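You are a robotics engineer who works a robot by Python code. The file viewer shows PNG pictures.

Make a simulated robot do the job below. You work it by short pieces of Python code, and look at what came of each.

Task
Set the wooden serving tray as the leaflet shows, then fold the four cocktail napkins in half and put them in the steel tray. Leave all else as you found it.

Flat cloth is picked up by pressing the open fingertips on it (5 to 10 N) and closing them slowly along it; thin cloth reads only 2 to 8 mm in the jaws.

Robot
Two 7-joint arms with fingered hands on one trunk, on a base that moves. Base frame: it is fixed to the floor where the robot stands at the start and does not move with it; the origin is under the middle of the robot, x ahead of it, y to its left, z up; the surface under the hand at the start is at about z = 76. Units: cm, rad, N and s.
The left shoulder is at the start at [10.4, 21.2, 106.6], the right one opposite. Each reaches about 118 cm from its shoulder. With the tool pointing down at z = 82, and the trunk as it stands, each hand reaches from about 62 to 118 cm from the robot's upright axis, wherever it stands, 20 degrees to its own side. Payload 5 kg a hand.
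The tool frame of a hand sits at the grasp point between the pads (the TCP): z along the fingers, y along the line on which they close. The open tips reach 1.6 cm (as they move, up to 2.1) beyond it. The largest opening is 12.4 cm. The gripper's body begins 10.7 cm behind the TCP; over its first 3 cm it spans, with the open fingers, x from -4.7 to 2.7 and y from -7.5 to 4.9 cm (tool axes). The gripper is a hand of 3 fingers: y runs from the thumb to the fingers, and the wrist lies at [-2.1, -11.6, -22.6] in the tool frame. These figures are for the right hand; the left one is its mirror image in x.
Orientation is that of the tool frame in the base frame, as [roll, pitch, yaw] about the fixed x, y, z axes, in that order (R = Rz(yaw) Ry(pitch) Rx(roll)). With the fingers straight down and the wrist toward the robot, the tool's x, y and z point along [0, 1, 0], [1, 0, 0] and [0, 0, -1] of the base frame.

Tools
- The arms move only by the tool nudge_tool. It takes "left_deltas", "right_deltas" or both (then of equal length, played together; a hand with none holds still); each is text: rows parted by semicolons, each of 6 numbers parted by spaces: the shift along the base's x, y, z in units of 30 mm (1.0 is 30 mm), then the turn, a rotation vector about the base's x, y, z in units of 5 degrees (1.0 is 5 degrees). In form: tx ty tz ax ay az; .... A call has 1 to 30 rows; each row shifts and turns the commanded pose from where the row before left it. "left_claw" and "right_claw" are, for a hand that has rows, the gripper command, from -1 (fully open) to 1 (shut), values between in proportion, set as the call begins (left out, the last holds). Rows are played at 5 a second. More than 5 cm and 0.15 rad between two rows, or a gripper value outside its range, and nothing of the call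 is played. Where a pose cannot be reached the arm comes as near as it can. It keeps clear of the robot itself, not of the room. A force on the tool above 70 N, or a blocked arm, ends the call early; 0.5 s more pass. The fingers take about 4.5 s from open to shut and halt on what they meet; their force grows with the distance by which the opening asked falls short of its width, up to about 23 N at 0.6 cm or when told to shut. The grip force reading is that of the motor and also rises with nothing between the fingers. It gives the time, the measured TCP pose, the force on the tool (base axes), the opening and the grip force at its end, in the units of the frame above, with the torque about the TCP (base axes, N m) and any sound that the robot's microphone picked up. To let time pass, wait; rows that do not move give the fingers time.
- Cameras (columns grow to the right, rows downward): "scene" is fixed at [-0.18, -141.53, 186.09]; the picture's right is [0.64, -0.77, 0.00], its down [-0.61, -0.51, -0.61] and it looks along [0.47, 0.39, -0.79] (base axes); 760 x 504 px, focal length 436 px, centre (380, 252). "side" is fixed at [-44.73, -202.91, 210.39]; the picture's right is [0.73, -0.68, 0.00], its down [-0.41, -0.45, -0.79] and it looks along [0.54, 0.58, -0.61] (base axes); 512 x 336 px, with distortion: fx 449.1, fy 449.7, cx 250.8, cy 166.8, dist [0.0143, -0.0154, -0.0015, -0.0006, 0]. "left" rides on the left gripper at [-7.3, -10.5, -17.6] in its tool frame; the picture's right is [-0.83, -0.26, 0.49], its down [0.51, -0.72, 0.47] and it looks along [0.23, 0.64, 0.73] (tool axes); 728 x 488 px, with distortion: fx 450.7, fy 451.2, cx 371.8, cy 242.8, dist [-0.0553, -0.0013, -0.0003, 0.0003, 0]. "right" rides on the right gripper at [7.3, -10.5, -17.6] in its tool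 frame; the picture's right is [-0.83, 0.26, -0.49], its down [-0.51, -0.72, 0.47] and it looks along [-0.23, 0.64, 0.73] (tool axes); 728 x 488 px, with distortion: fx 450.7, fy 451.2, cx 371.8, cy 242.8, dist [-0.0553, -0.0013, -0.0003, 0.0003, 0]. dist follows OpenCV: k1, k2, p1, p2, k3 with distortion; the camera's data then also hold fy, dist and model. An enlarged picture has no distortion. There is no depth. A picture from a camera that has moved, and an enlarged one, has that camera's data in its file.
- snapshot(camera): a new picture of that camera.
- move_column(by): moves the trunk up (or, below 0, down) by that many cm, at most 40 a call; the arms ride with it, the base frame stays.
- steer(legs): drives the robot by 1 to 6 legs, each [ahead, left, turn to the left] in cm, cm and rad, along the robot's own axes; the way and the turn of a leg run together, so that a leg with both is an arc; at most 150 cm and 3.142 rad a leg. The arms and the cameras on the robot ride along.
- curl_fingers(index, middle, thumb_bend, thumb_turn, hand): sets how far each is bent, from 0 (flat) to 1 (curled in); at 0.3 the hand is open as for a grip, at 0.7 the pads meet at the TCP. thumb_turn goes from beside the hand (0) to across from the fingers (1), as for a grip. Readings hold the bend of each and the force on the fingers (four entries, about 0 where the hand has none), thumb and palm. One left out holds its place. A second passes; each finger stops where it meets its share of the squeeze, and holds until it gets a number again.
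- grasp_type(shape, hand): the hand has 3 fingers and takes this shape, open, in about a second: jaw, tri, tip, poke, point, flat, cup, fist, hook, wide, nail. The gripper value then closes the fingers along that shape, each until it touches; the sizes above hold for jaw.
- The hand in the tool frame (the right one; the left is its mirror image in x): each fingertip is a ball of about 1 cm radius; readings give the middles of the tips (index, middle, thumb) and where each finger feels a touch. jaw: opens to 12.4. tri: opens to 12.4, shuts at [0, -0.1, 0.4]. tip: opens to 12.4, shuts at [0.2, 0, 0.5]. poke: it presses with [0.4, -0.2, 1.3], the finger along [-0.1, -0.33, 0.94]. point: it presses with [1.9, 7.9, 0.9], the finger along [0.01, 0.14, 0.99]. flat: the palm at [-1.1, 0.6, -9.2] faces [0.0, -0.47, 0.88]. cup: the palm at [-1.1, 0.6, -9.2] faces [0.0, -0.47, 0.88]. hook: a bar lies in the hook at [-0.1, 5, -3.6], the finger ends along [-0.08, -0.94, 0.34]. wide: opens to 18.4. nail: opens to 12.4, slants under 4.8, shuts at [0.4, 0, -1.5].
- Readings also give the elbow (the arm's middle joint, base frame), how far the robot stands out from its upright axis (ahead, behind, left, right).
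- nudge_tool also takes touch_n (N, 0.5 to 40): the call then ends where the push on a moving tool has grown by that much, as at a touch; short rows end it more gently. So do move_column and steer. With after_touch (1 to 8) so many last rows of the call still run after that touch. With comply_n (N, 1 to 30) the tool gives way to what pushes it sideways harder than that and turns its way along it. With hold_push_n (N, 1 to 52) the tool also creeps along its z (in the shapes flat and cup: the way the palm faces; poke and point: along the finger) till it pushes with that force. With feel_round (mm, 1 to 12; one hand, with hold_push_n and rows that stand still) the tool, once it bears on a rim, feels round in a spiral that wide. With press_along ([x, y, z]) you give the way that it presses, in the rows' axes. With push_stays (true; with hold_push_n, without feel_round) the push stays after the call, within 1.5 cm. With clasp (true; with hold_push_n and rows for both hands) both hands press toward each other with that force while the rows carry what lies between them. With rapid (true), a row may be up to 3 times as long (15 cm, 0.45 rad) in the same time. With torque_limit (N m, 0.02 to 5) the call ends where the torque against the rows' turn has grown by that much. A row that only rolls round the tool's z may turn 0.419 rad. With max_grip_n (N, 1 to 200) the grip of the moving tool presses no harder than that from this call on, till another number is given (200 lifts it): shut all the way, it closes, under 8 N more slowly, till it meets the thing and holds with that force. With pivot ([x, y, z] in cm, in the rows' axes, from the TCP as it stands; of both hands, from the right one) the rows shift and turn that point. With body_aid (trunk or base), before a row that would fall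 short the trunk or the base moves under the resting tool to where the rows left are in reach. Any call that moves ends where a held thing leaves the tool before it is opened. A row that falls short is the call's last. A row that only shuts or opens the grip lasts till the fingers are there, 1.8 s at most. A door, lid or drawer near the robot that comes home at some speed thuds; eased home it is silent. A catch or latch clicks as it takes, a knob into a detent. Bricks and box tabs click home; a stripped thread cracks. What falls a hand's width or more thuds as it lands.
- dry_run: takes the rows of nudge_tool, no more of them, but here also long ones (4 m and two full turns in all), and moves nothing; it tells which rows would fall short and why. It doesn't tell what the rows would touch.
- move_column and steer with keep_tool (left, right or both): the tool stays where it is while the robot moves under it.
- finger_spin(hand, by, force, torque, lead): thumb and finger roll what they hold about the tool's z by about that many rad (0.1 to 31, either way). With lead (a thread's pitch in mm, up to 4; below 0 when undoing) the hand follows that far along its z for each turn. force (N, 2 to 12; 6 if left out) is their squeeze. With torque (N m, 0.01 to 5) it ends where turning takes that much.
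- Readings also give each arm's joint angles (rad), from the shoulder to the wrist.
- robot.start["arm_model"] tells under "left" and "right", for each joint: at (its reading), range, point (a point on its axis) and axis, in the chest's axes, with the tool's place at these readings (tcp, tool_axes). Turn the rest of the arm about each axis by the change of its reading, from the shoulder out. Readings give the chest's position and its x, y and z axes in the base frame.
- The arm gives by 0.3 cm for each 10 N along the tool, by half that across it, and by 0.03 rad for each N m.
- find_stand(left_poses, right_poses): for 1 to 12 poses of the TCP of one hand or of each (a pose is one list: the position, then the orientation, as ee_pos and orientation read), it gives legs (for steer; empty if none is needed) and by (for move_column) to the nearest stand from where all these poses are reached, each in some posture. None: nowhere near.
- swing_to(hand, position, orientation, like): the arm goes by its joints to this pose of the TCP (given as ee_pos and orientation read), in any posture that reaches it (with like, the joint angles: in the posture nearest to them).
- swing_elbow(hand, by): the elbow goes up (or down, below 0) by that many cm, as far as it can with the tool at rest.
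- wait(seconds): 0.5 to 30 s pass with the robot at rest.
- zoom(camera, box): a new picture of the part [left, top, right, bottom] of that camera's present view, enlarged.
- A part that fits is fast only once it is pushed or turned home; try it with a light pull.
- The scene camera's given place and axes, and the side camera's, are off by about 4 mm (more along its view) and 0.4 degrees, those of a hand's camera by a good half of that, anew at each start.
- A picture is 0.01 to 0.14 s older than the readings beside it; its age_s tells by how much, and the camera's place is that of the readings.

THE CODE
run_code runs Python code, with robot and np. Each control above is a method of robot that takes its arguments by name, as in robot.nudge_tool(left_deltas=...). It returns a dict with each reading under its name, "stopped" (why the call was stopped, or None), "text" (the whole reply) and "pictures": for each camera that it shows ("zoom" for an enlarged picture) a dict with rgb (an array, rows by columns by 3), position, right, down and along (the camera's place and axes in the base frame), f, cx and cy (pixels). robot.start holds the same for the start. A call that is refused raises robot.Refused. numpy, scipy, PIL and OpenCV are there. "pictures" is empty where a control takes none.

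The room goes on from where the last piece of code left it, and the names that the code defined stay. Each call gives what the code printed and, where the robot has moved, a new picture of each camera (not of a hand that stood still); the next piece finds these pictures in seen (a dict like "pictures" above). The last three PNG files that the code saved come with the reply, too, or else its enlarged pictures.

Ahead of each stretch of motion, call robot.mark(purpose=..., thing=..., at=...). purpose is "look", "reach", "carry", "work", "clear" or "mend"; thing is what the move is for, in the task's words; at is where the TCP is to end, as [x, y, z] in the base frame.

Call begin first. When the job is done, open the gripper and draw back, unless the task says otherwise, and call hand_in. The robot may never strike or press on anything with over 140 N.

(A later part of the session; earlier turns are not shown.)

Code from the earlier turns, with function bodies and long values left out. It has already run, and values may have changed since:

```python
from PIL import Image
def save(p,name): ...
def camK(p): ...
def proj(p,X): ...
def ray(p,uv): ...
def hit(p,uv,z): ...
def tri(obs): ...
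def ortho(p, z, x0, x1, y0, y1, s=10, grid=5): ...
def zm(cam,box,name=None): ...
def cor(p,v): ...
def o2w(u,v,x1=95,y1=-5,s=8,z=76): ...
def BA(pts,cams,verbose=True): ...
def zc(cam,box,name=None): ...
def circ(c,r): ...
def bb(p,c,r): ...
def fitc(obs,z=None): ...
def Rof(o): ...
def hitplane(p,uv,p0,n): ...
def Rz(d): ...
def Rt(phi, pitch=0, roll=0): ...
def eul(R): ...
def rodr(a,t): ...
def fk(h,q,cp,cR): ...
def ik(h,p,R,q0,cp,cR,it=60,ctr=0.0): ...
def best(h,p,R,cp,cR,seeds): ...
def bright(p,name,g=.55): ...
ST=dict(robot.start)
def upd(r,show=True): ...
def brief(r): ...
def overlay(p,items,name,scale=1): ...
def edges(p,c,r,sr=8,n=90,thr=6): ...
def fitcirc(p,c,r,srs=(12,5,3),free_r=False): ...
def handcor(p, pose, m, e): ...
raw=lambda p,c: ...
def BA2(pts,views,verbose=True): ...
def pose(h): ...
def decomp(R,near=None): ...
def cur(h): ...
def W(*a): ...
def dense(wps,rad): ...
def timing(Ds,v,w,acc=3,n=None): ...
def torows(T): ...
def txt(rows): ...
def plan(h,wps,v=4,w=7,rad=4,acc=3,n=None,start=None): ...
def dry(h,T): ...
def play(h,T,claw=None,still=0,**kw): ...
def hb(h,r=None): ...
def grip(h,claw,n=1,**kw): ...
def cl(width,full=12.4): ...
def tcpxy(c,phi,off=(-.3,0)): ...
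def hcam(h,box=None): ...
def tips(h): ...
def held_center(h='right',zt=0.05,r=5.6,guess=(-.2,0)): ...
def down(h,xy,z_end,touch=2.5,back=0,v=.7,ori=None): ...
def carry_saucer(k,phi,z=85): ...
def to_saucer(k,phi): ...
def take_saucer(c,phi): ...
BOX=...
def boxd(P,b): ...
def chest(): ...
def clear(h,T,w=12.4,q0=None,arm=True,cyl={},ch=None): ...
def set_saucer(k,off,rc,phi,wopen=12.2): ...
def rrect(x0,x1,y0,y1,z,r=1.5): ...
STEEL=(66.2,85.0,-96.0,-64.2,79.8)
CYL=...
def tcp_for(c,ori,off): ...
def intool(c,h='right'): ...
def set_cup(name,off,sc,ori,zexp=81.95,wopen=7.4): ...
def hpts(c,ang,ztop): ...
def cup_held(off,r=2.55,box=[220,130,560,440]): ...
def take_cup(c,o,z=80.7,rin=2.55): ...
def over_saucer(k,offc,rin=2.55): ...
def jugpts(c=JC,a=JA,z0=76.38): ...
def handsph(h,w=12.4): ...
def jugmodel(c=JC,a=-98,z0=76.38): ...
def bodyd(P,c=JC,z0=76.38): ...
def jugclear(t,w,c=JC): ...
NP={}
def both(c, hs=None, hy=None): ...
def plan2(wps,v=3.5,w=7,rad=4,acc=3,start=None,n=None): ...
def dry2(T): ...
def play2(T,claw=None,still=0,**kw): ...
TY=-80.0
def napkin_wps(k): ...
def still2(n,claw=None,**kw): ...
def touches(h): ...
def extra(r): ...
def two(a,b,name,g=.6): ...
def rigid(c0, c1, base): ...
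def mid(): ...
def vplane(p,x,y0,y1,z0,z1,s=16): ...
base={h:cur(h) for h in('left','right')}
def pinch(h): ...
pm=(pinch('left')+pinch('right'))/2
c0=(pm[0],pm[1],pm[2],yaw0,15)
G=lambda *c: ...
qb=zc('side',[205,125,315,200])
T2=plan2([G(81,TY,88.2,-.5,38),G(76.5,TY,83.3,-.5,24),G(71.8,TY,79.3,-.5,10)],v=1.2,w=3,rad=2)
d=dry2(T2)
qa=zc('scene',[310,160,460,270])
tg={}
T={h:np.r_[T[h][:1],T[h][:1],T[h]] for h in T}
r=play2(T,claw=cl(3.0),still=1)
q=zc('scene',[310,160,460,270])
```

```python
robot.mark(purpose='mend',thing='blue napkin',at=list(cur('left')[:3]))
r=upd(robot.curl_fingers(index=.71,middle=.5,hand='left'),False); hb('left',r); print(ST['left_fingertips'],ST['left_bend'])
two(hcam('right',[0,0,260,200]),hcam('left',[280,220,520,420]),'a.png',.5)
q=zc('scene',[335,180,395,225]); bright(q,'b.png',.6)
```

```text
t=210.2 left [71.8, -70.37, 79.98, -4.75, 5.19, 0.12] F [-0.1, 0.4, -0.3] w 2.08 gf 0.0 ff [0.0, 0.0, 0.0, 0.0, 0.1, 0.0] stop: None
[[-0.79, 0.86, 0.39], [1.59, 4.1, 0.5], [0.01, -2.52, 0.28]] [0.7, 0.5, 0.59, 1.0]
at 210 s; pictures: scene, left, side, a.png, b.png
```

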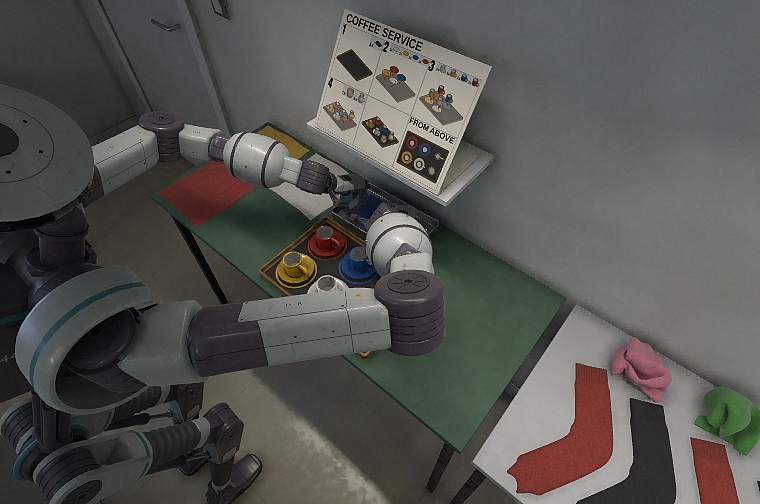

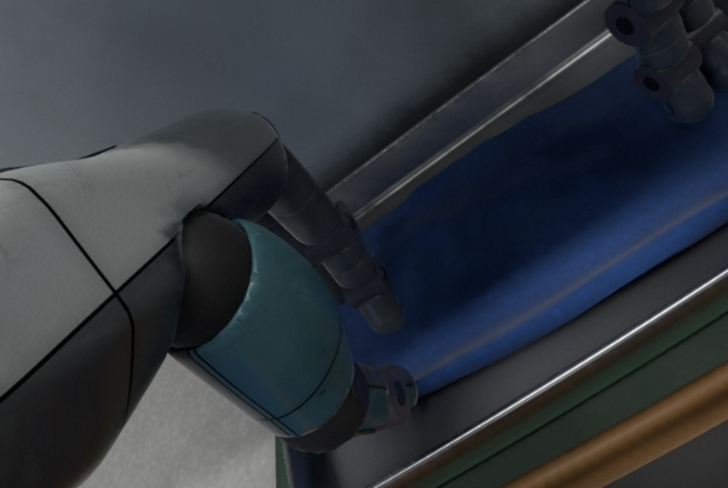

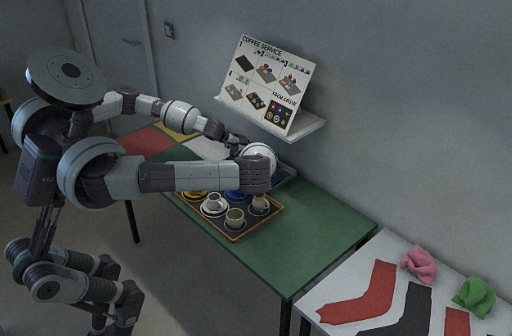

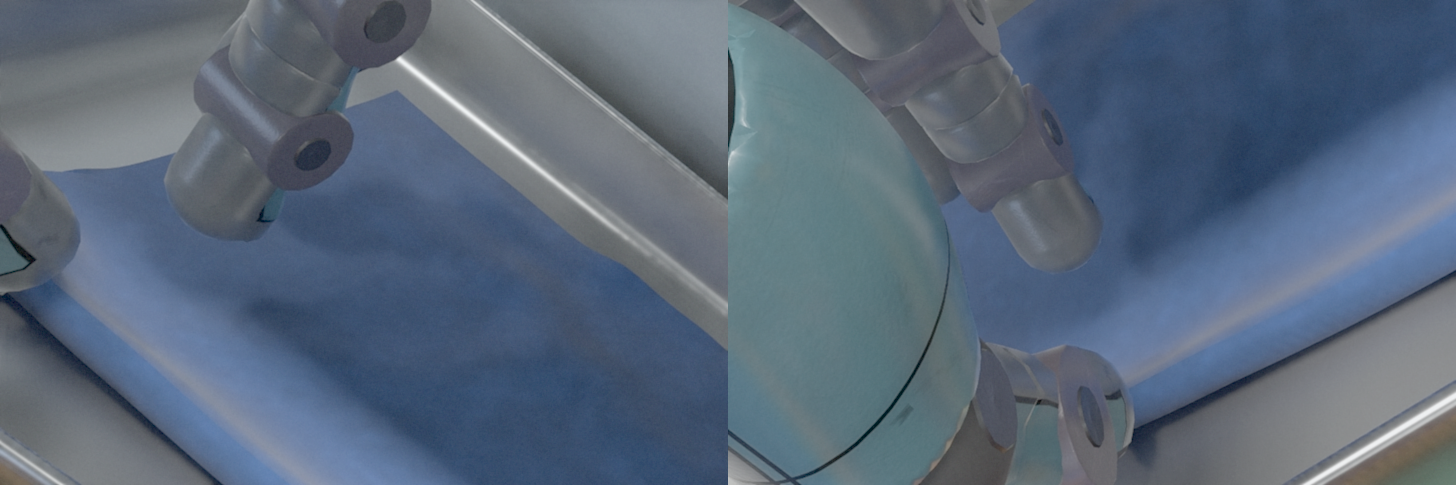

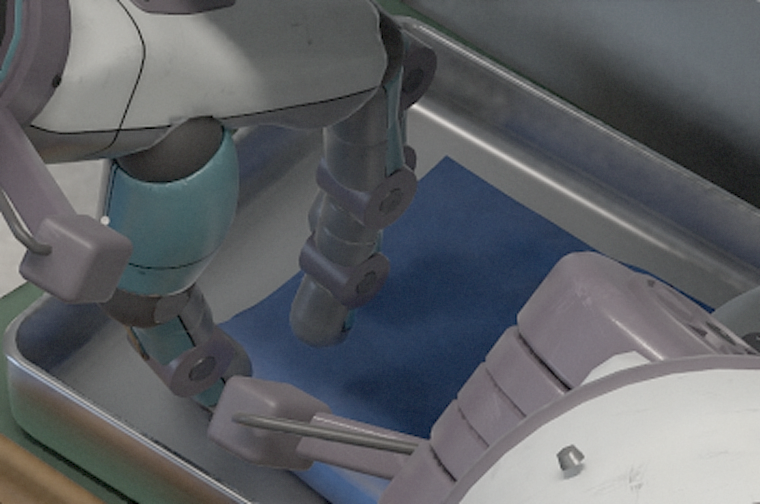

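```python
x,y,a=NP['white']
def napose(k,z,pitch=0):
    x,y,a=NP[k]; o=both((x,y,z,a,pitch)); o['left'][4]-=1; return o
wp=[both((71,TY,84,0,17)),both((69.5,-66,85.5,-1,22)),both((x-1.5,y,84,a,17)),napose('white',80,4)]
T=plan2(wp,v=3,w=5,rad=[2.5,6,2.5])
BOX['rim']=([64.8,-96,76],[66.4,-64,79.8]); BOX['riml']=([65,-64.8,76],[84,-63.8,79.8])
print(len(T['left']),clear('right',T['right'],w=5,cyl=CYL),clear('left',T['left'],w=5,cyl=CYL)); del BOX['rim'],BOX['riml']
d=dry2(T); print(d[:60]); assert d.startswith('every')
robot.mark(purpose='reach',thing='white napkin',at=[wp[-1]['right'][0],wp[-1]['right'][1],77.8])
r=play2(T,claw=cl(5.0)); print(tips('left').round(2),tips('right').round(2),ST['left_elbow'],ST['right_elbow'])
q=zc('scene',[310,160,460,270]); bright(q,'a.png',.7)
hl=hcam('left'); hr=hcam('right')
I=Image.new('RGB',(1176,576)); I.paste(ortho(hl,76.5,55,91,-66,-30,s=16),(0,0)); I.paste(ortho(hr,76.5,55,91,-66,-30,s=16),(600,0)); I.point(lambda v:255*(v/255)**.7).save('c.png')
```

```text
19 {'shelf': (3.3, 18, 16), 'leaflet': (5.4, 18, 16), 'br1': (4.4, 18, 16), 'rim': (0.4, 0, 3), 'riml': (2.2, 12, 2), 'rcup': (5.2, 9, 3), 'bcup': (5.4, 5, 4), 'jmargin': 0.55, 'ikerr': 0.0} {'shelf': (4.5, 0, 16), 'wall': (5.5, 18, 9), 'rim': (0.5, 0, 3), 'riml': (2.2, 5, 2), 'rcup': (5.7, 2, 4), 'jmargin': 0.59, 'ikerr': 0.0}
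every row is in reach
left fingertips at the last pose, as n
t=214.2 left [73.8, -38.58, 80.04, -9.4, 2.78, 0.29] F [0.0, 0.3, 0.1] w 4.96 gf 0.1 ff [0.0, 0.0, 0.0, 0.0, 0.1, 0.1] stop: None
t=214.2 right [73.12, -57.51, 79.97, 5.09, 3.99, -0.57] F [0.6, 0.3, 0.0] w 4.76 gf 0.0 ff [0.0, 0.1, 0.0, 0.1, 0.1, 0.0] stop: None
[[ 77.06 -40.03  79.75]
 [ 77.47 -37.58  79.75]
 [ 70.22 -37.97  79.56]] [[ 76.48 -56.43  79.76]
 [ 76.64 -58.84  79.7 ]
 [ 69.61 -57.78  79.28]] [27.19, -10.3, 116.1] [43.0, -98.79, 116.22]
at 214 s; pictures: scene, right, left, side, a.png, c.png
```

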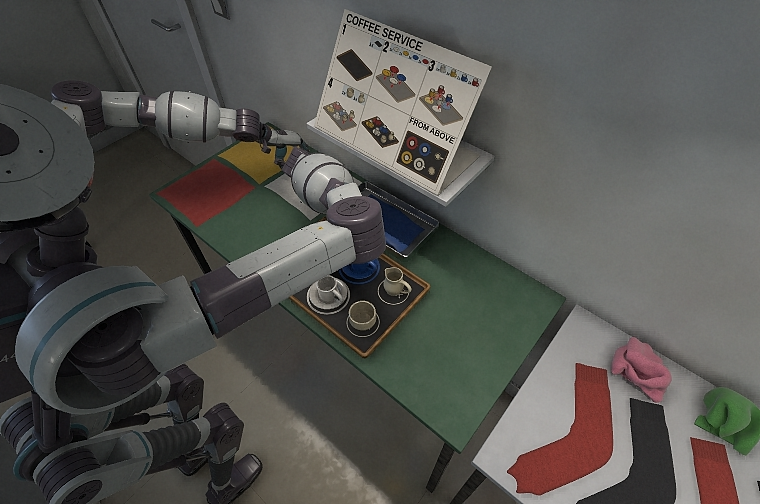

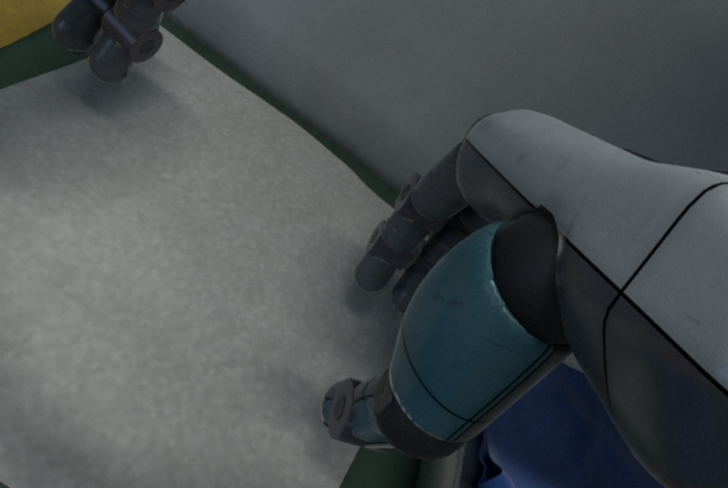

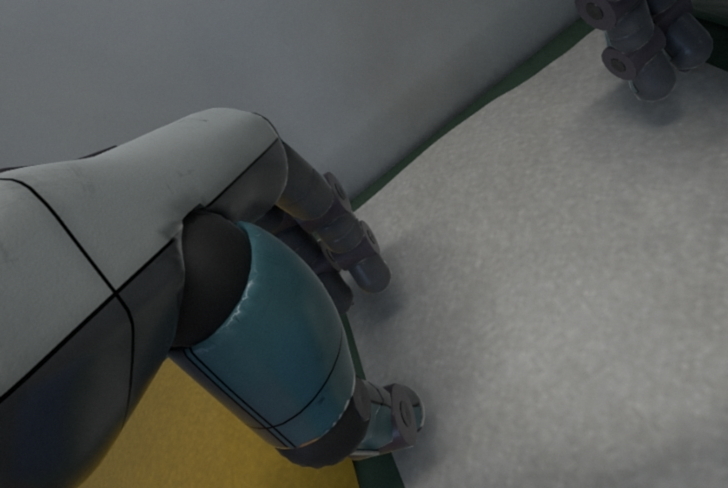

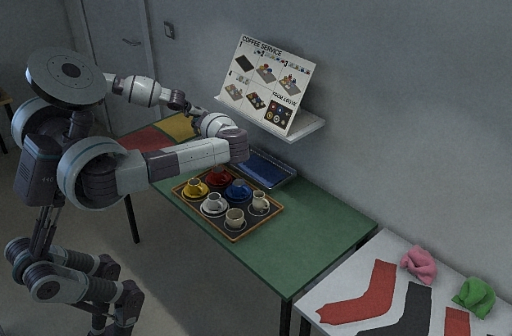

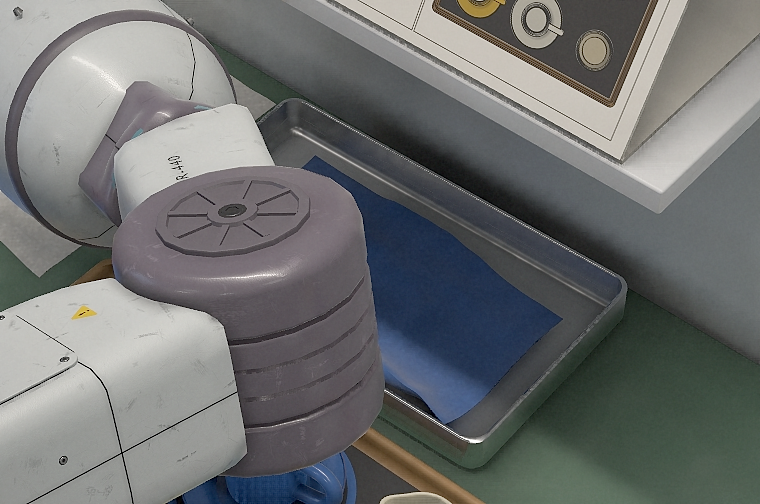

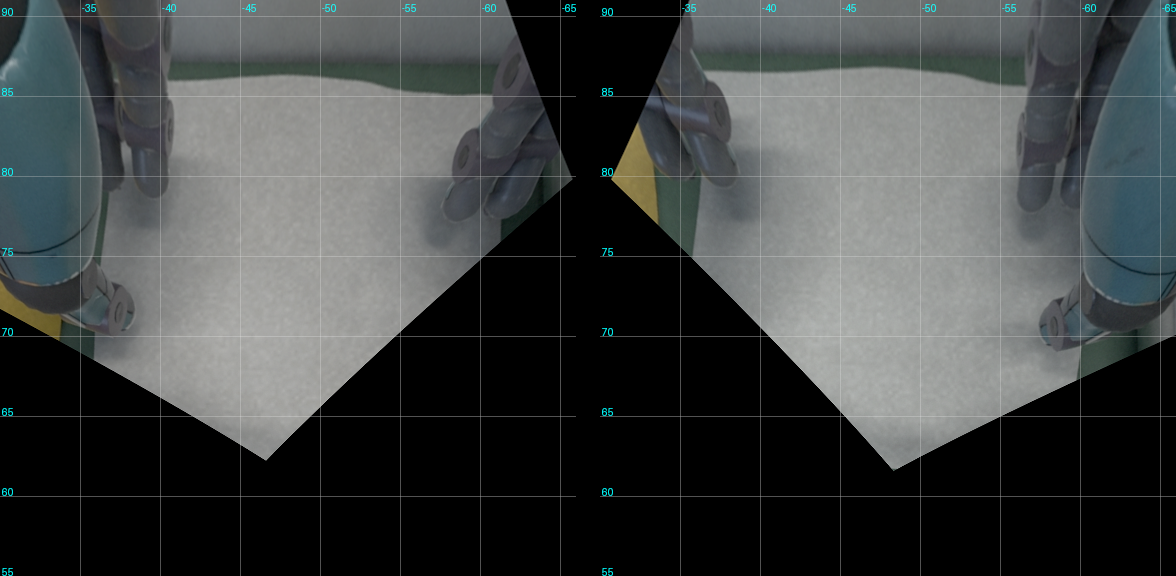

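```python
lo=napose('white',78.3,0); lo['left'][:2]+=[-.2,-.9]; lo['right'][:2]+=[.3,0]; lo['left'][2]-=.2
T=plan2([lo],v=1.2,w=3,acc=2)
cc=clear('right',T['right'],w=5,cyl=CYL); print(cc, fk('right',clear.q,*chest())[2][3]); d=dry2(T); print(d[:50])
assert cc['shelf'][0]>2 and d.startswith('every')
r=play2(T)
robot.mark(purpose='work',thing='white napkin',at=[lo['right'][0],lo['right'][1],77.8])
r=still2(6,hold_push_n=6); extra(r)
assert min(ST[h+'_contact_force'][2] for h in('left','right'))>4
r=still2(8,claw=1,hold_push_n=6); extra(r); print(ST['left_fingertips'],ST['right_fingertips'])
def look_pinch(x0):
    two(hcam('right',[0,0,210,160]),hcam('left',[530,0,728,170]),'a.png')
    hl=hcam('left'); hr=hcam('right'); y=mid()[1]; y0=round(y)-18
    I=Image.new('RGB',(1176,576)); I.paste(ortho(hl,76.5,x0,x0+36,y0,y0+36,s=16),(0,0)); I.paste(ortho(hr,76.5,x0,x0+36,y0,y0+36,s=16),(600,0)); I.point(lambda v:255*(v/255)**.7).save('c.png')
    print(pinch('left').round(2),pinch('right').round(2))
look_pinch(55)
```

```text
{'shelf': (3.2, 2, 16), 'leaflet': (4.8, 0, 19), 'wall': (5.9, 4, 9), 'br1': (3.5, 4, 16), 'jmargin': 0.7, 'ikerr': 0.0} [ 41.85548429 -99.13523284 109.57793462]
every row is in reach
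left fingertips at the last 
t=215.4 left [73.66, -39.47, 78.03, -9.21, -0.89, -0.0] F [-0.1, 0.4, 0.4] w 4.96 gf 0.0 ff [0.1, 0.0, 0.0, 0.0, 0.0, 0.0] stop: None
t=215.4 right [73.38, -57.59, 78.36, 4.6, 0.02, -0.11] F [0.5, 0.3, -0.1] w 4.76 gf 0.1 ff [0.0, 0.0, 0.0, 0.0, 0.1, 0.0] stop: None
t=216.8 left [73.58, -39.5, 77.53, -9.1, -0.49, -0.11] F [-0.1, 1.0, 5.8] w 4.96 gf 0.1 ff [0.8, 0.0, 0.0, 0.0, 0.1, 0.0] stop: None
t=216.8 right [73.38, -57.6, 77.88, 4.48, 0.26, -0.11] F [0.6, -0.3, 5.1] w 4.92 gf 0.1 ff [0.9, 0.0, 0.0, 0.1, 1.8, 0.0] stop: None
['left_mean force: [0.14, 0.63, 2.73]', 'left_touch: [[-1.38, 3.64, 1.58], -, -]', 'right_mean force: [0.38, -0.31, 3.44]', 'right_touch: [[1.39, 3.59, 1.6], -, [0.46, -4.01, 1.62]]']
t=221.2 left [73.6, -39.44, 77.39, -9.21, -0.78, -0.0] F [-0.8, 0.1, 2.0] w 0.08 gf 23.2 ff [0.1, 0.0, 0.1, 0.0, 0.0, 0.0] stop: None
t=221.2 right [73.29, -57.61, 77.76, 4.6, 0.09, -0.11] F [0.3, 0.7, 0.5] w 0.08 gf 22.9 ff [0.1, 0.0, 0.0, 0.1, 0.0, 0.0] stop: stopped in row 1 (left hand): the held thing left the tool; the commanded pose is now the measured one
['stopped in row 1 (left hand): the held thing left the tool; the commanded pose is now the measured one']
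[[-0.87, 2.14, 0.28], [1.58, -0.46, 0.17], [-0.13, 0.78, -0.24]] [[0.85, 2.27, 0.42], [-1.55, -0.5, 0.07], [0.21, 1.0, -0.08]]
[ 74.96 -40.17  77.35] [ 74.88 -56.95  77.59]
at 221 s; pictures: scene, right, left, side, a.png, c.png
```

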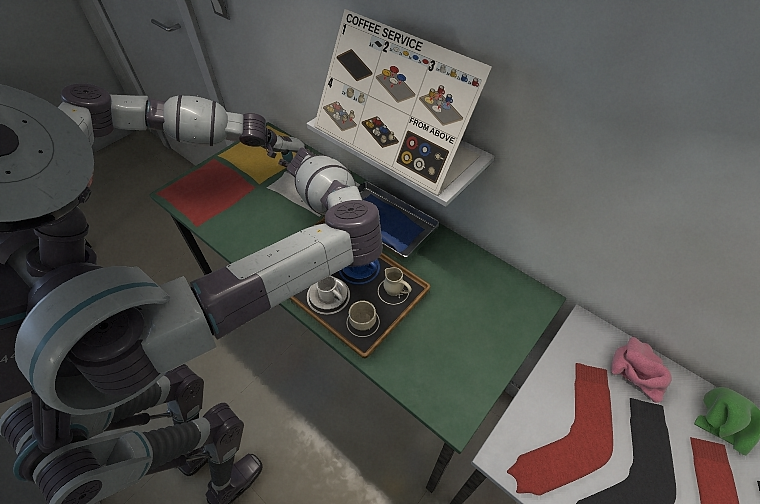

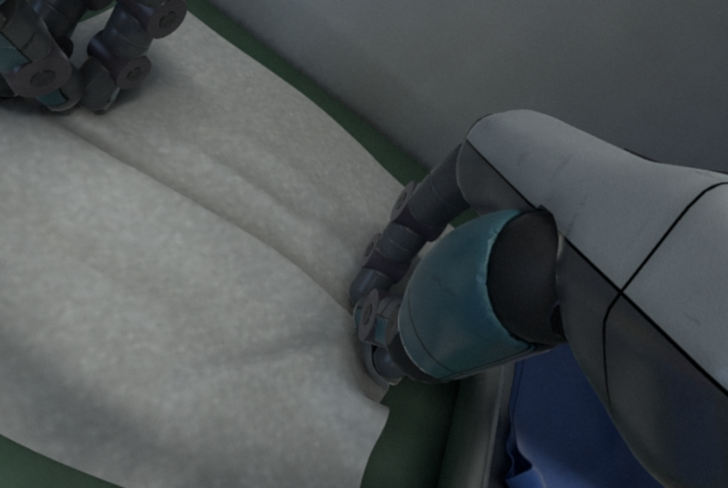

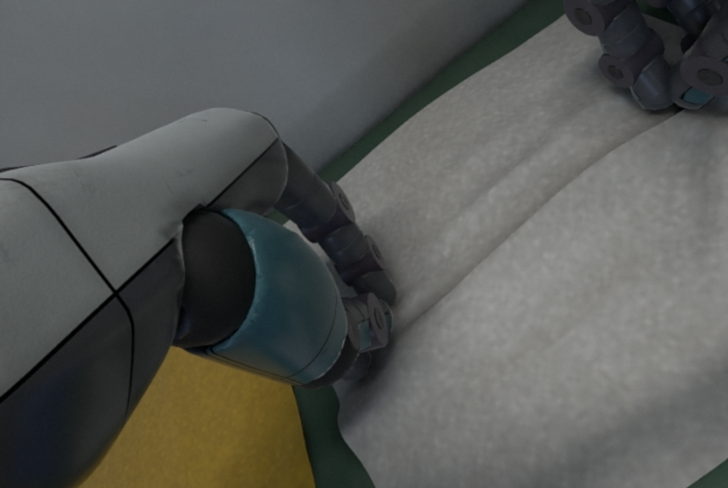

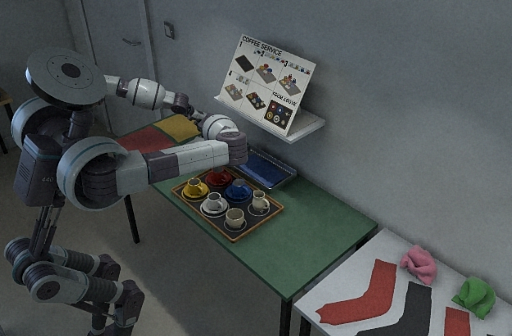

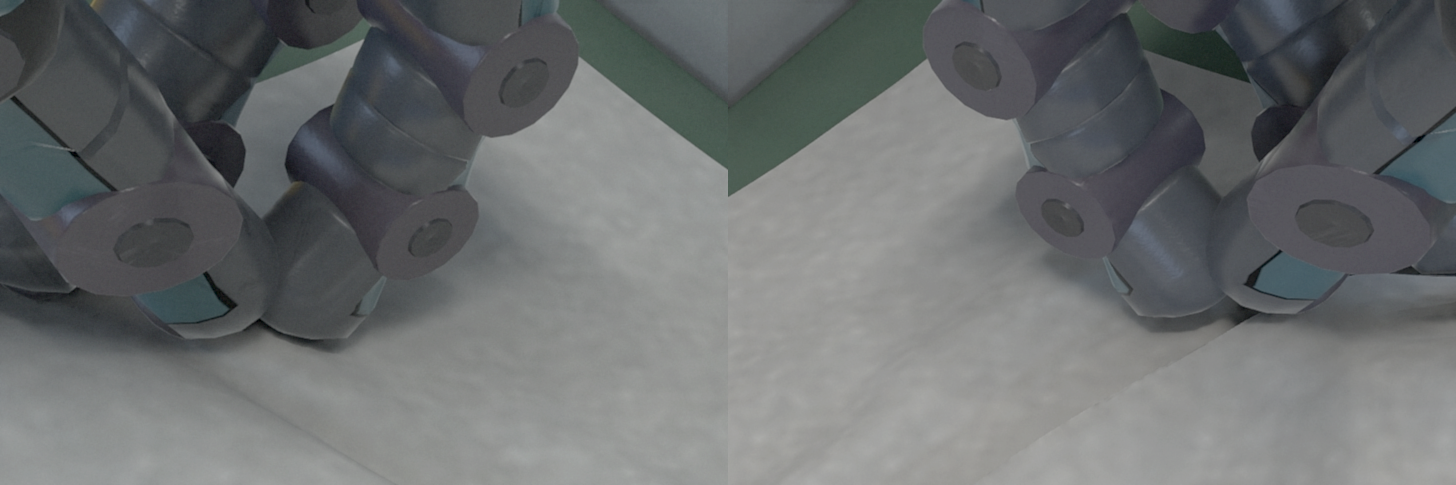

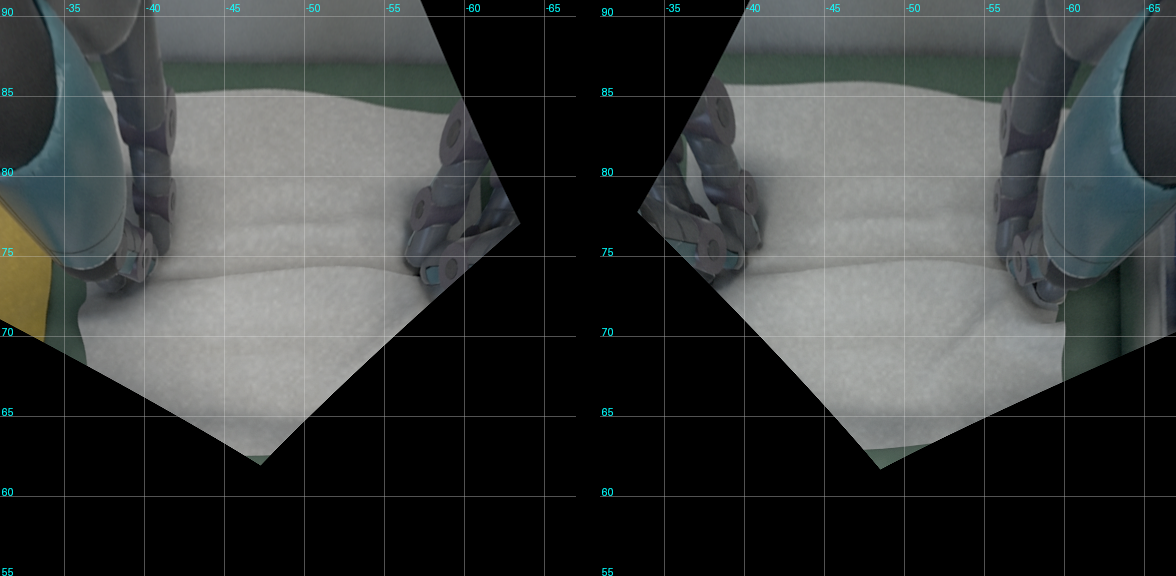

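```python
robot.mark(purpose='mend',thing='white napkin',at=[73.6,-57.6,80])
up={h:cur(h)+[0,0,2.4,0,4,0] for h in('left','right')}
T=plan2([up],v=1.2,w=3,acc=2); r=play2(T,claw=cl(3))
for h in('left','right'):
    upd(robot.grasp_type(shape='tip',hand=h),False); print(h,ST[h+'_fingertips'],ST[h+'_bend'],ST[h+'_width'])
look_pinch(55)
```

```text
t=222.4 left [73.63, -39.43, 79.76, -9.21, 3.07, 0.0] F [-0.2, 0.5, 0.0] w 2.88 gf 0.1 ff [0.0, 0.0, 0.0, 0.0, 0.0, 0.0] stop: None
t=222.4 right [73.35, -57.61, 80.08, 4.62, 3.99, -0.29] F [0.5, 0.4, -0.5] w 3.0 gf 0.0 ff [0.0, 0.0, 0.0, 0.0, 0.1, 0.0] stop: None
left [[-0.05, 6.96, 0.41], [1.3, -0.43, -5.33], [0.04, -7.06, 0.32]] [0.31, 0.91, 0.33, 0.98] 11.84
right [[-0.03, 6.92, 0.4], [-1.26, -0.41, -5.4], [0.05, -7.08, 0.3]] [0.31, 0.91, 0.33, 0.98] 11.64
[ 73.57 -39.51  79.49] [ 73.28 -57.62  79.72]
at 225 s; pictures: scene, right, left, side, a.png, c.png
```

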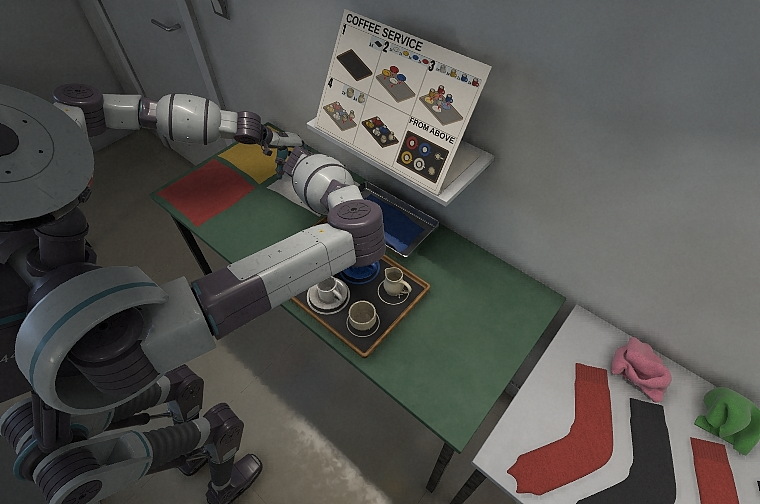

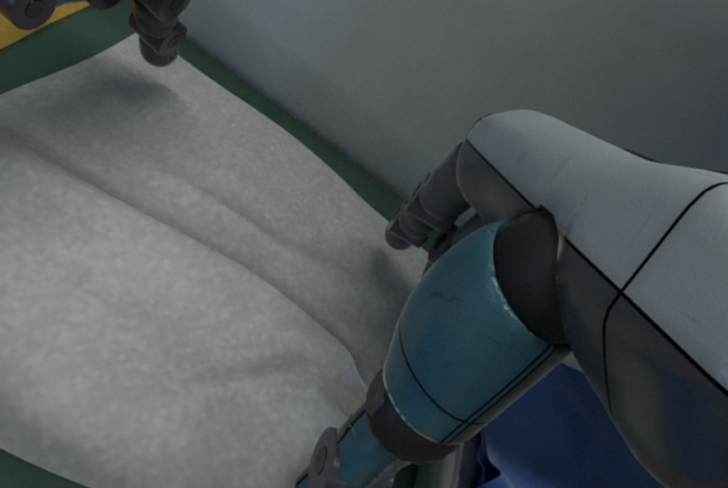

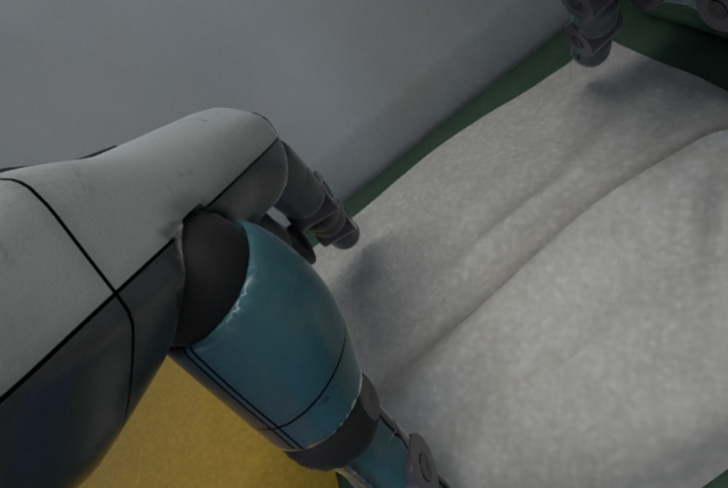

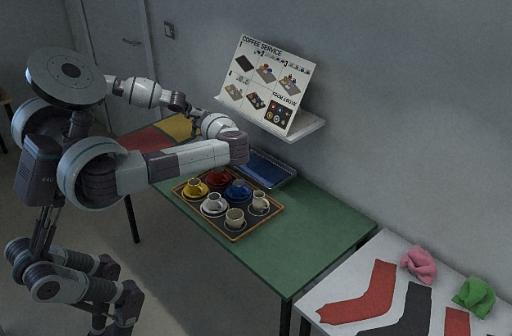

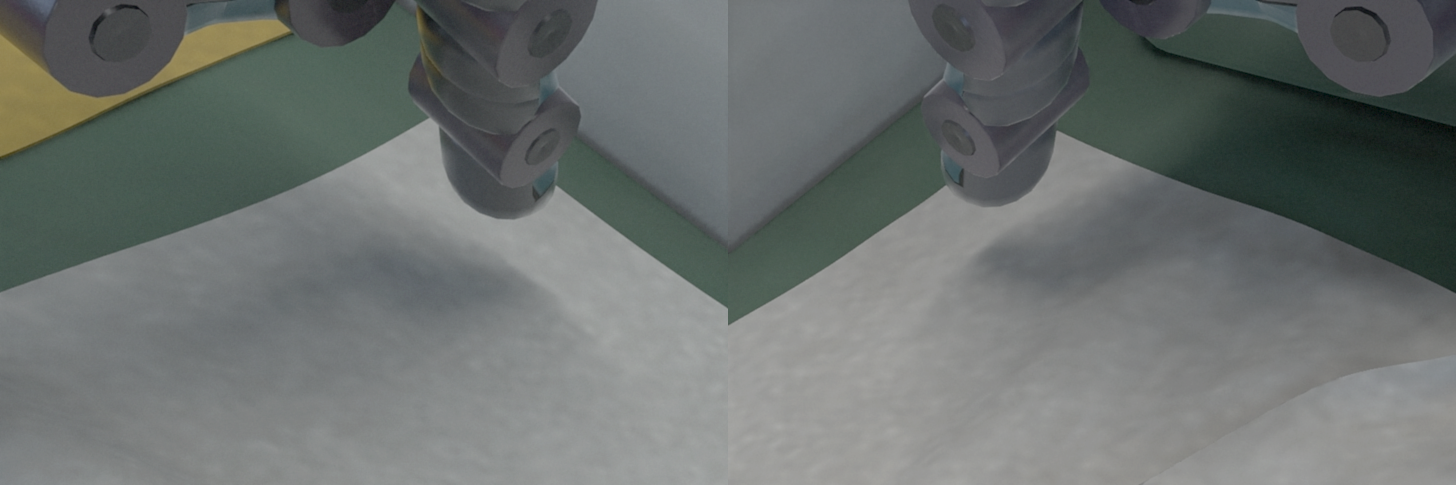

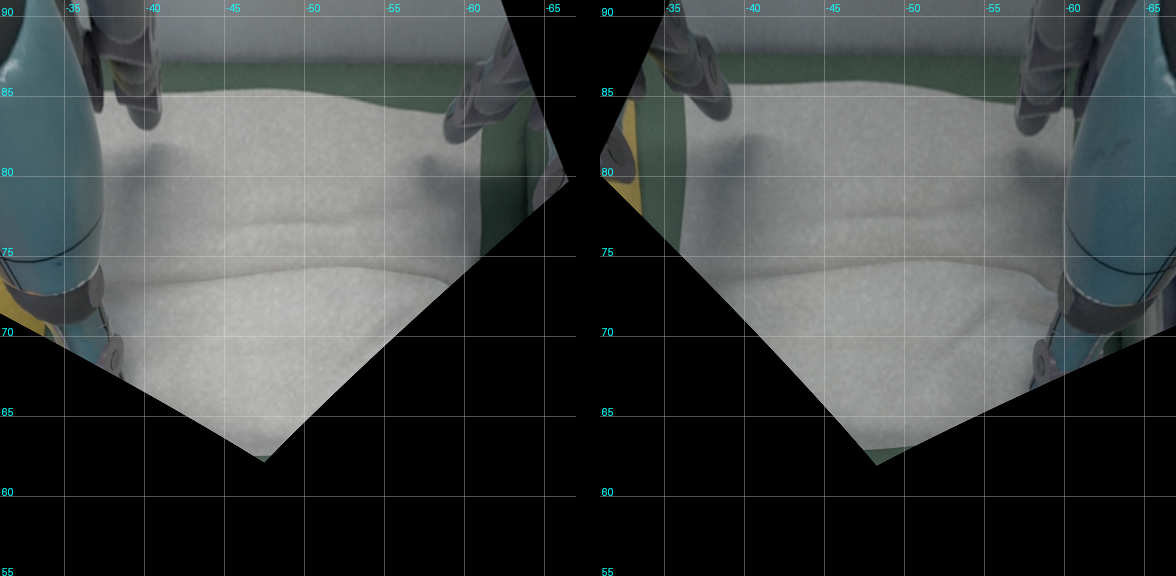

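```python
q=zc('scene',[235,130,365,225]); q2=zc('side',[160,110,260,175])
I=Image.new('RGB',(1176,576)); I.paste(ortho(q,76.5,55,91,-66,-30,s=16),(0,0)); I.paste(ortho(q2,76.5,55,91,-66,-30,s=16),(600,0)); I.save('c.png')
```

```text
at 227 s; pictures: c.png
```

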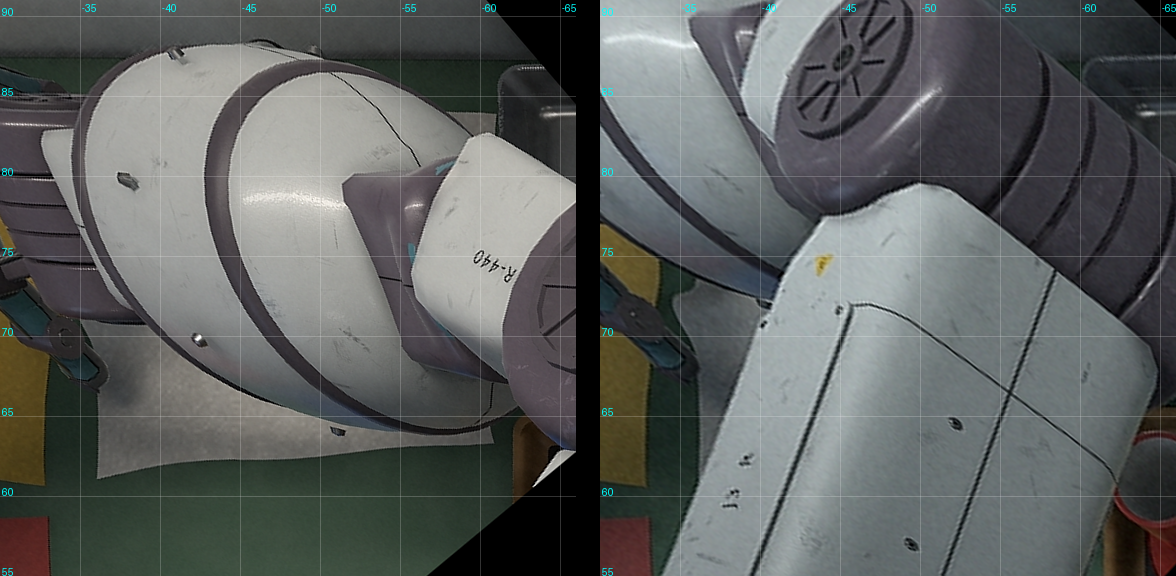

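```python
lo={'left':W(73.5,-39.6,78.3,-6,1.5,0),'right':W(74.05,-57.4,78.6,6,1.5,0)}
T=plan2([lo],n=10,acc=3); d=dry2(T); print(d[:50]); assert d.startswith('every')
r=play2(T,claw=cl(5.5)); print(ST['left_fingertips'],ST['right_fingertips'],ST['right_elbow'])
assert max(ST['left_width'],ST['right_width'])<6.2
robot.mark(purpose='work',thing='white napkin',at=[74,-57.4,77.8])
r=still2(8,hold_push_n=8); extra(r); print(tips('left').round(2),tips('right').round(2))
assert min(ST[h+'_contact_force'][2] for h in('left','right'))>5.5
r=still2(8,claw=1,hold_push_n=8); extra(r); print(ST['left_fingertips'],ST['right_fingertips'])
look_pinch(55)
```

```text
every row is in reach
left fingertips at the last 
t=231.2 left [73.53, -39.64, 78.22, -5.89, 1.7, -0.06] F [0.4, 0.4, -0.2] w 5.28 gf 0.1 ff [0.0, 0.1, 0.0, 0.0, 0.0, 0.0] stop: None
t=231.2 right [74.05, -57.33, 78.64, 6.08, 1.92, 0.23] F [0.7, 0.4, -0.3] w 5.6 gf 0.0 ff [0.1, 0.0, 0.1, 0.0, 0.1, 0.1] stop: None
[[0.03, 3.68, 0.48], [1.24, -0.38, -5.55], [0.07, -3.76, 0.39]] [[-0.1, 3.74, 0.55], [-1.33, -0.41, -5.69], [0.04, -3.87, 0.27]] [42.98, -98.32, 114.91]
t=233.0 left [73.56, -39.66, 77.6, -5.83, 1.41, -0.23] F [-0.3, 0.2, 8.0] w 5.36 gf 0.0 ff [0.0, 0.0, 0.0, 0.1, 4.2, 0.0] stop: None
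t=233.0 right [74.13, -57.26, 77.98, 6.13, 1.58, 0.4] F [0.8, 0.9, 8.0] w 5.56 gf 0.0 ff [0.0, 0.0, 0.0, 0.1, 3.6, 0.0] stop: None
['left_mean force: [0.03, 0.26, 4.89]', 'left_touch: [-, -, [-0.49, -4.33, 1.61]]', 'right_mean force: [0.61, 0.55, 5.27]', 'right_touch: [-, -, [0.52, -4.33, 1.6]]']
[[ 77.23 -40.01  77.21]
 [ 73.17 -38.35  83.13]
 [ 69.7  -39.29  77.17]] [[ 77.87 -56.95  77.53]
 [ 73.71 -58.68  83.65]
 [ 70.29 -57.63  77.6 ]]
t=238.3 left [73.5, -39.75, 77.56, -5.88, 1.75, -0.23] F [-0.8, -2.0, 7.6] w 0.0 gf 22.4 ff [0.1, 0.2, 0.0, 0.0, 6.1, 0.1] stop: None
t=238.3 right [73.95, -57.26, 78.01, 6.19, 1.81, 0.4] F [-3.4, -0.6, 9.4] w 0.0 gf 23.2 ff [0.0, 0.0, 0.0, 0.0, 7.3, 0.0] stop: None
['left_mean force: [-0.22, -1.15, 7.17]', 'left_touch: [-, -, [0.47, -1.45, 1.68]]', 'right_mean force: [-3.77, 0.4, 7.54]', 'right_touch: [-, -, [0.36, -1.88, 1.7]]']
[[-0.46, 0.29, 0.57], [1.26, -0.21, -7.08], [0.69, -0.85, 0.24]] [[0.43, 0.46, 0.47], [-1.17, -0.37, -7.09], [-0.12, -1.12, 0.49]]
[ 73.25 -39.61  77.15] [ 73.62 -57.14  77.52]
at 238 s; pictures: scene, right, left, side, a.png, c.png
```

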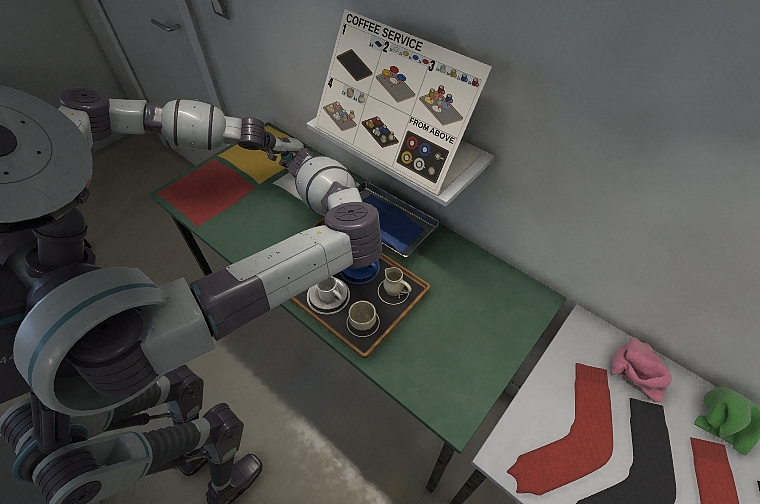

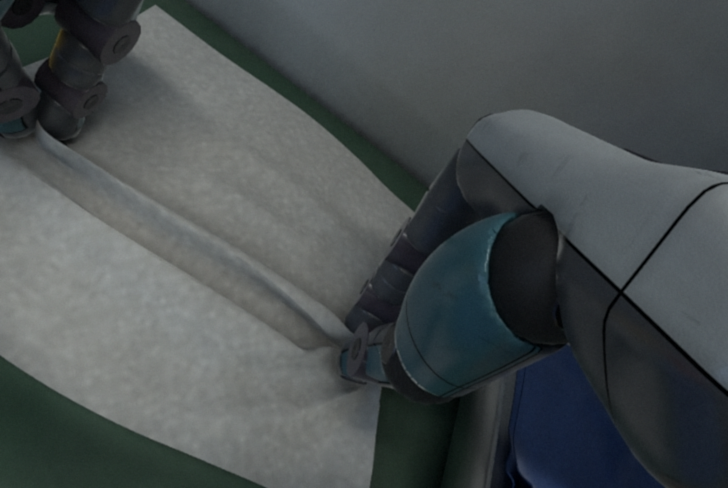

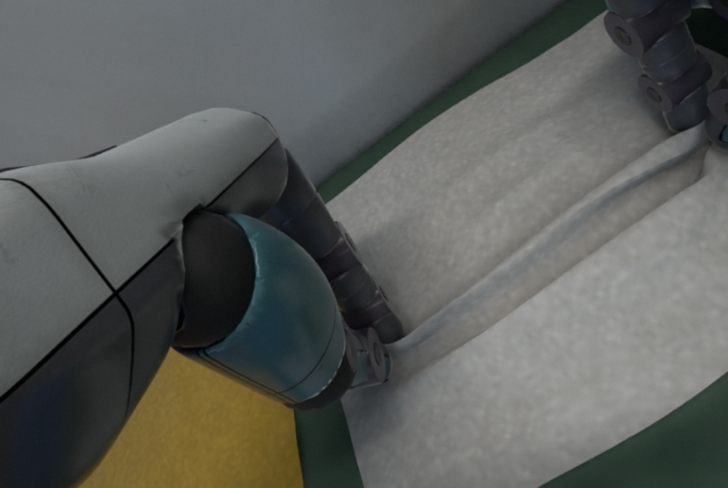

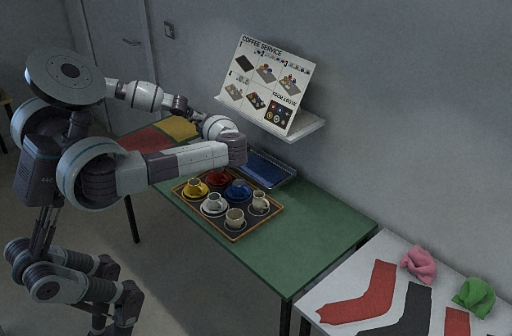

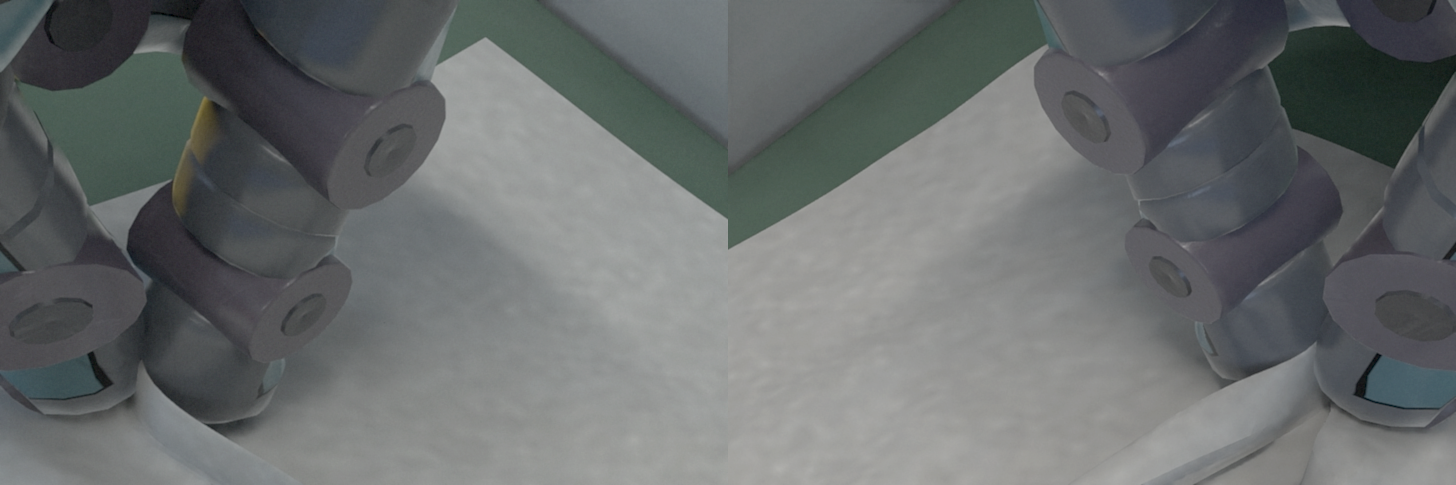

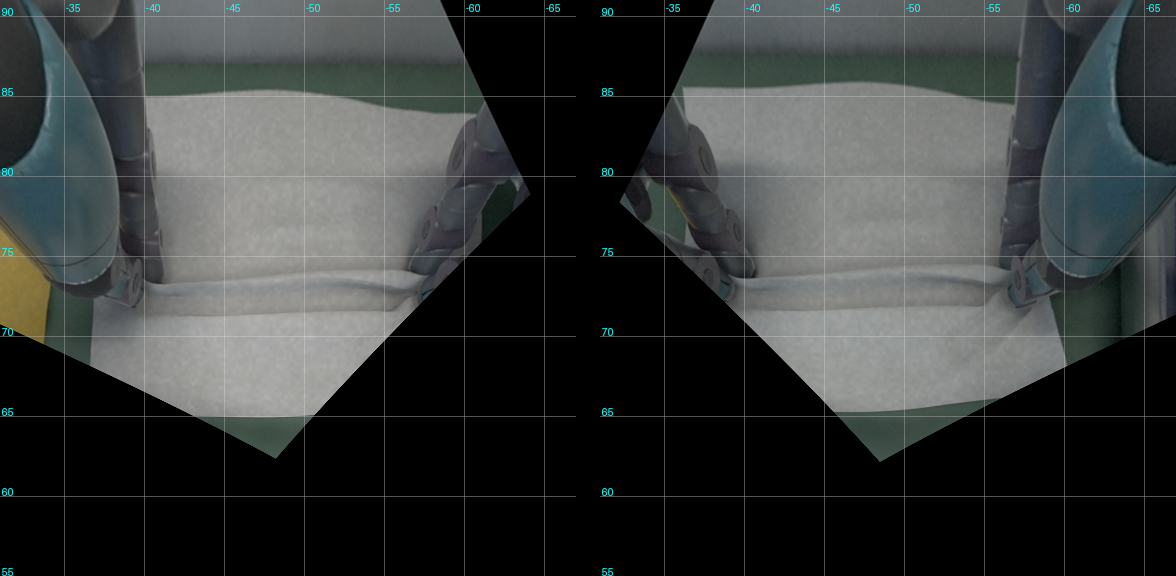

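```python
def frame(pitch):
    global base,c0,pm
    base={h:cur(h) for h in('left','right')}
    dv=pinch('left')-pinch('right'); pm=(pinch('left')+pinch('right'))/2
    # level the two pinches in height
    c0=(pm[0],pm[1],pm[2],np.degrees(np.arctan2(-dv[0],dv[1])),pitch); return c0
G=lambda *c: rigid(c0,c,base)
print(frame(1.7))
T=plan2([G(pm[0],pm[1],80,c0[3],8),G(pm[0],pm[1],86,c0[3],27),G(pm[0]+1,pm[1]-1,92.5,0,41)],v=1.5,w=4.5,rad=2)
cc=clear('right',T['right'],w=0,cyl=CYL); print(len(T['left']),cc,clear('left',T['left'],w=0)); d=dry2(T); print(d[:60]); assert d.startswith('every') and cc['shelf'][0]>2.5
robot.mark(purpose='work',thing='white napkin',at=list(T['right'][-1][:3]))
r=play2(T); extra(r); print(ST['left_fingertips'],ST['right_fingertips'],ST['right_elbow'])
def look_hang():
    hl=hcam('left'); hr=hcam('right'); m=(pinch('left')+pinch('right'))/2; y0=round(m[1])-18
    I=Image.new('RGB',(1176,330)); I.paste(vplane(hl,m[0]+.4,y0,y0+36,75,95),(0,0)); I.paste(vplane(hr,m[0]+.4,y0,y0+36,75,95),(600,0)); I.save('a.png')
look_hang()
q=zc('scene',[235,120,385,235],'b.png')
```

```text
(np.float64(73.4328100198928), np.float64(-48.37314329156368), np.float64(77.33354044529099), np.float64(1.2240635166965834), 1.7)
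14 {'shelf': (3.3, 0, 19), 'leaflet': (4.8, 0, 19), 'br1': (2.5, 13, 11), 'jmargin': 0.68, 'ikerr': 0.0} {'jmargin': 0.61, 'ikerr': 0.0}
every row is in reach
left fingertips at the last pose, as n
t=241.4 left [74.55, -40.6, 92.23, -9.57, 40.39, 6.02] F [-0.2, -0.8, 0.2] w 0.0 gf 23.2 ff [0.0, 0.0, 0.0, 0.1, 0.0, 0.1] stop: None
t=241.4 right [74.34, -58.34, 92.69, 6.24, 40.7, -3.93] F [2.7, 3.1, -0.3] w 0.0 gf 22.5 ff [0.0, 0.0, 0.0, 0.0, 0.0, 0.1] stop: None
[]
[[-0.58, 0.21, 0.49], [1.26, -0.21, -7.08], [0.69, -0.85, 0.24]] [[0.35, 0.36, 0.57], [-1.17, -0.37, -7.09], [-0.38, -0.94, 0.43]] [42.21, -102.4, 116.8]
at 242 s; pictures: scene, right, left, side, a.png, b.png
```

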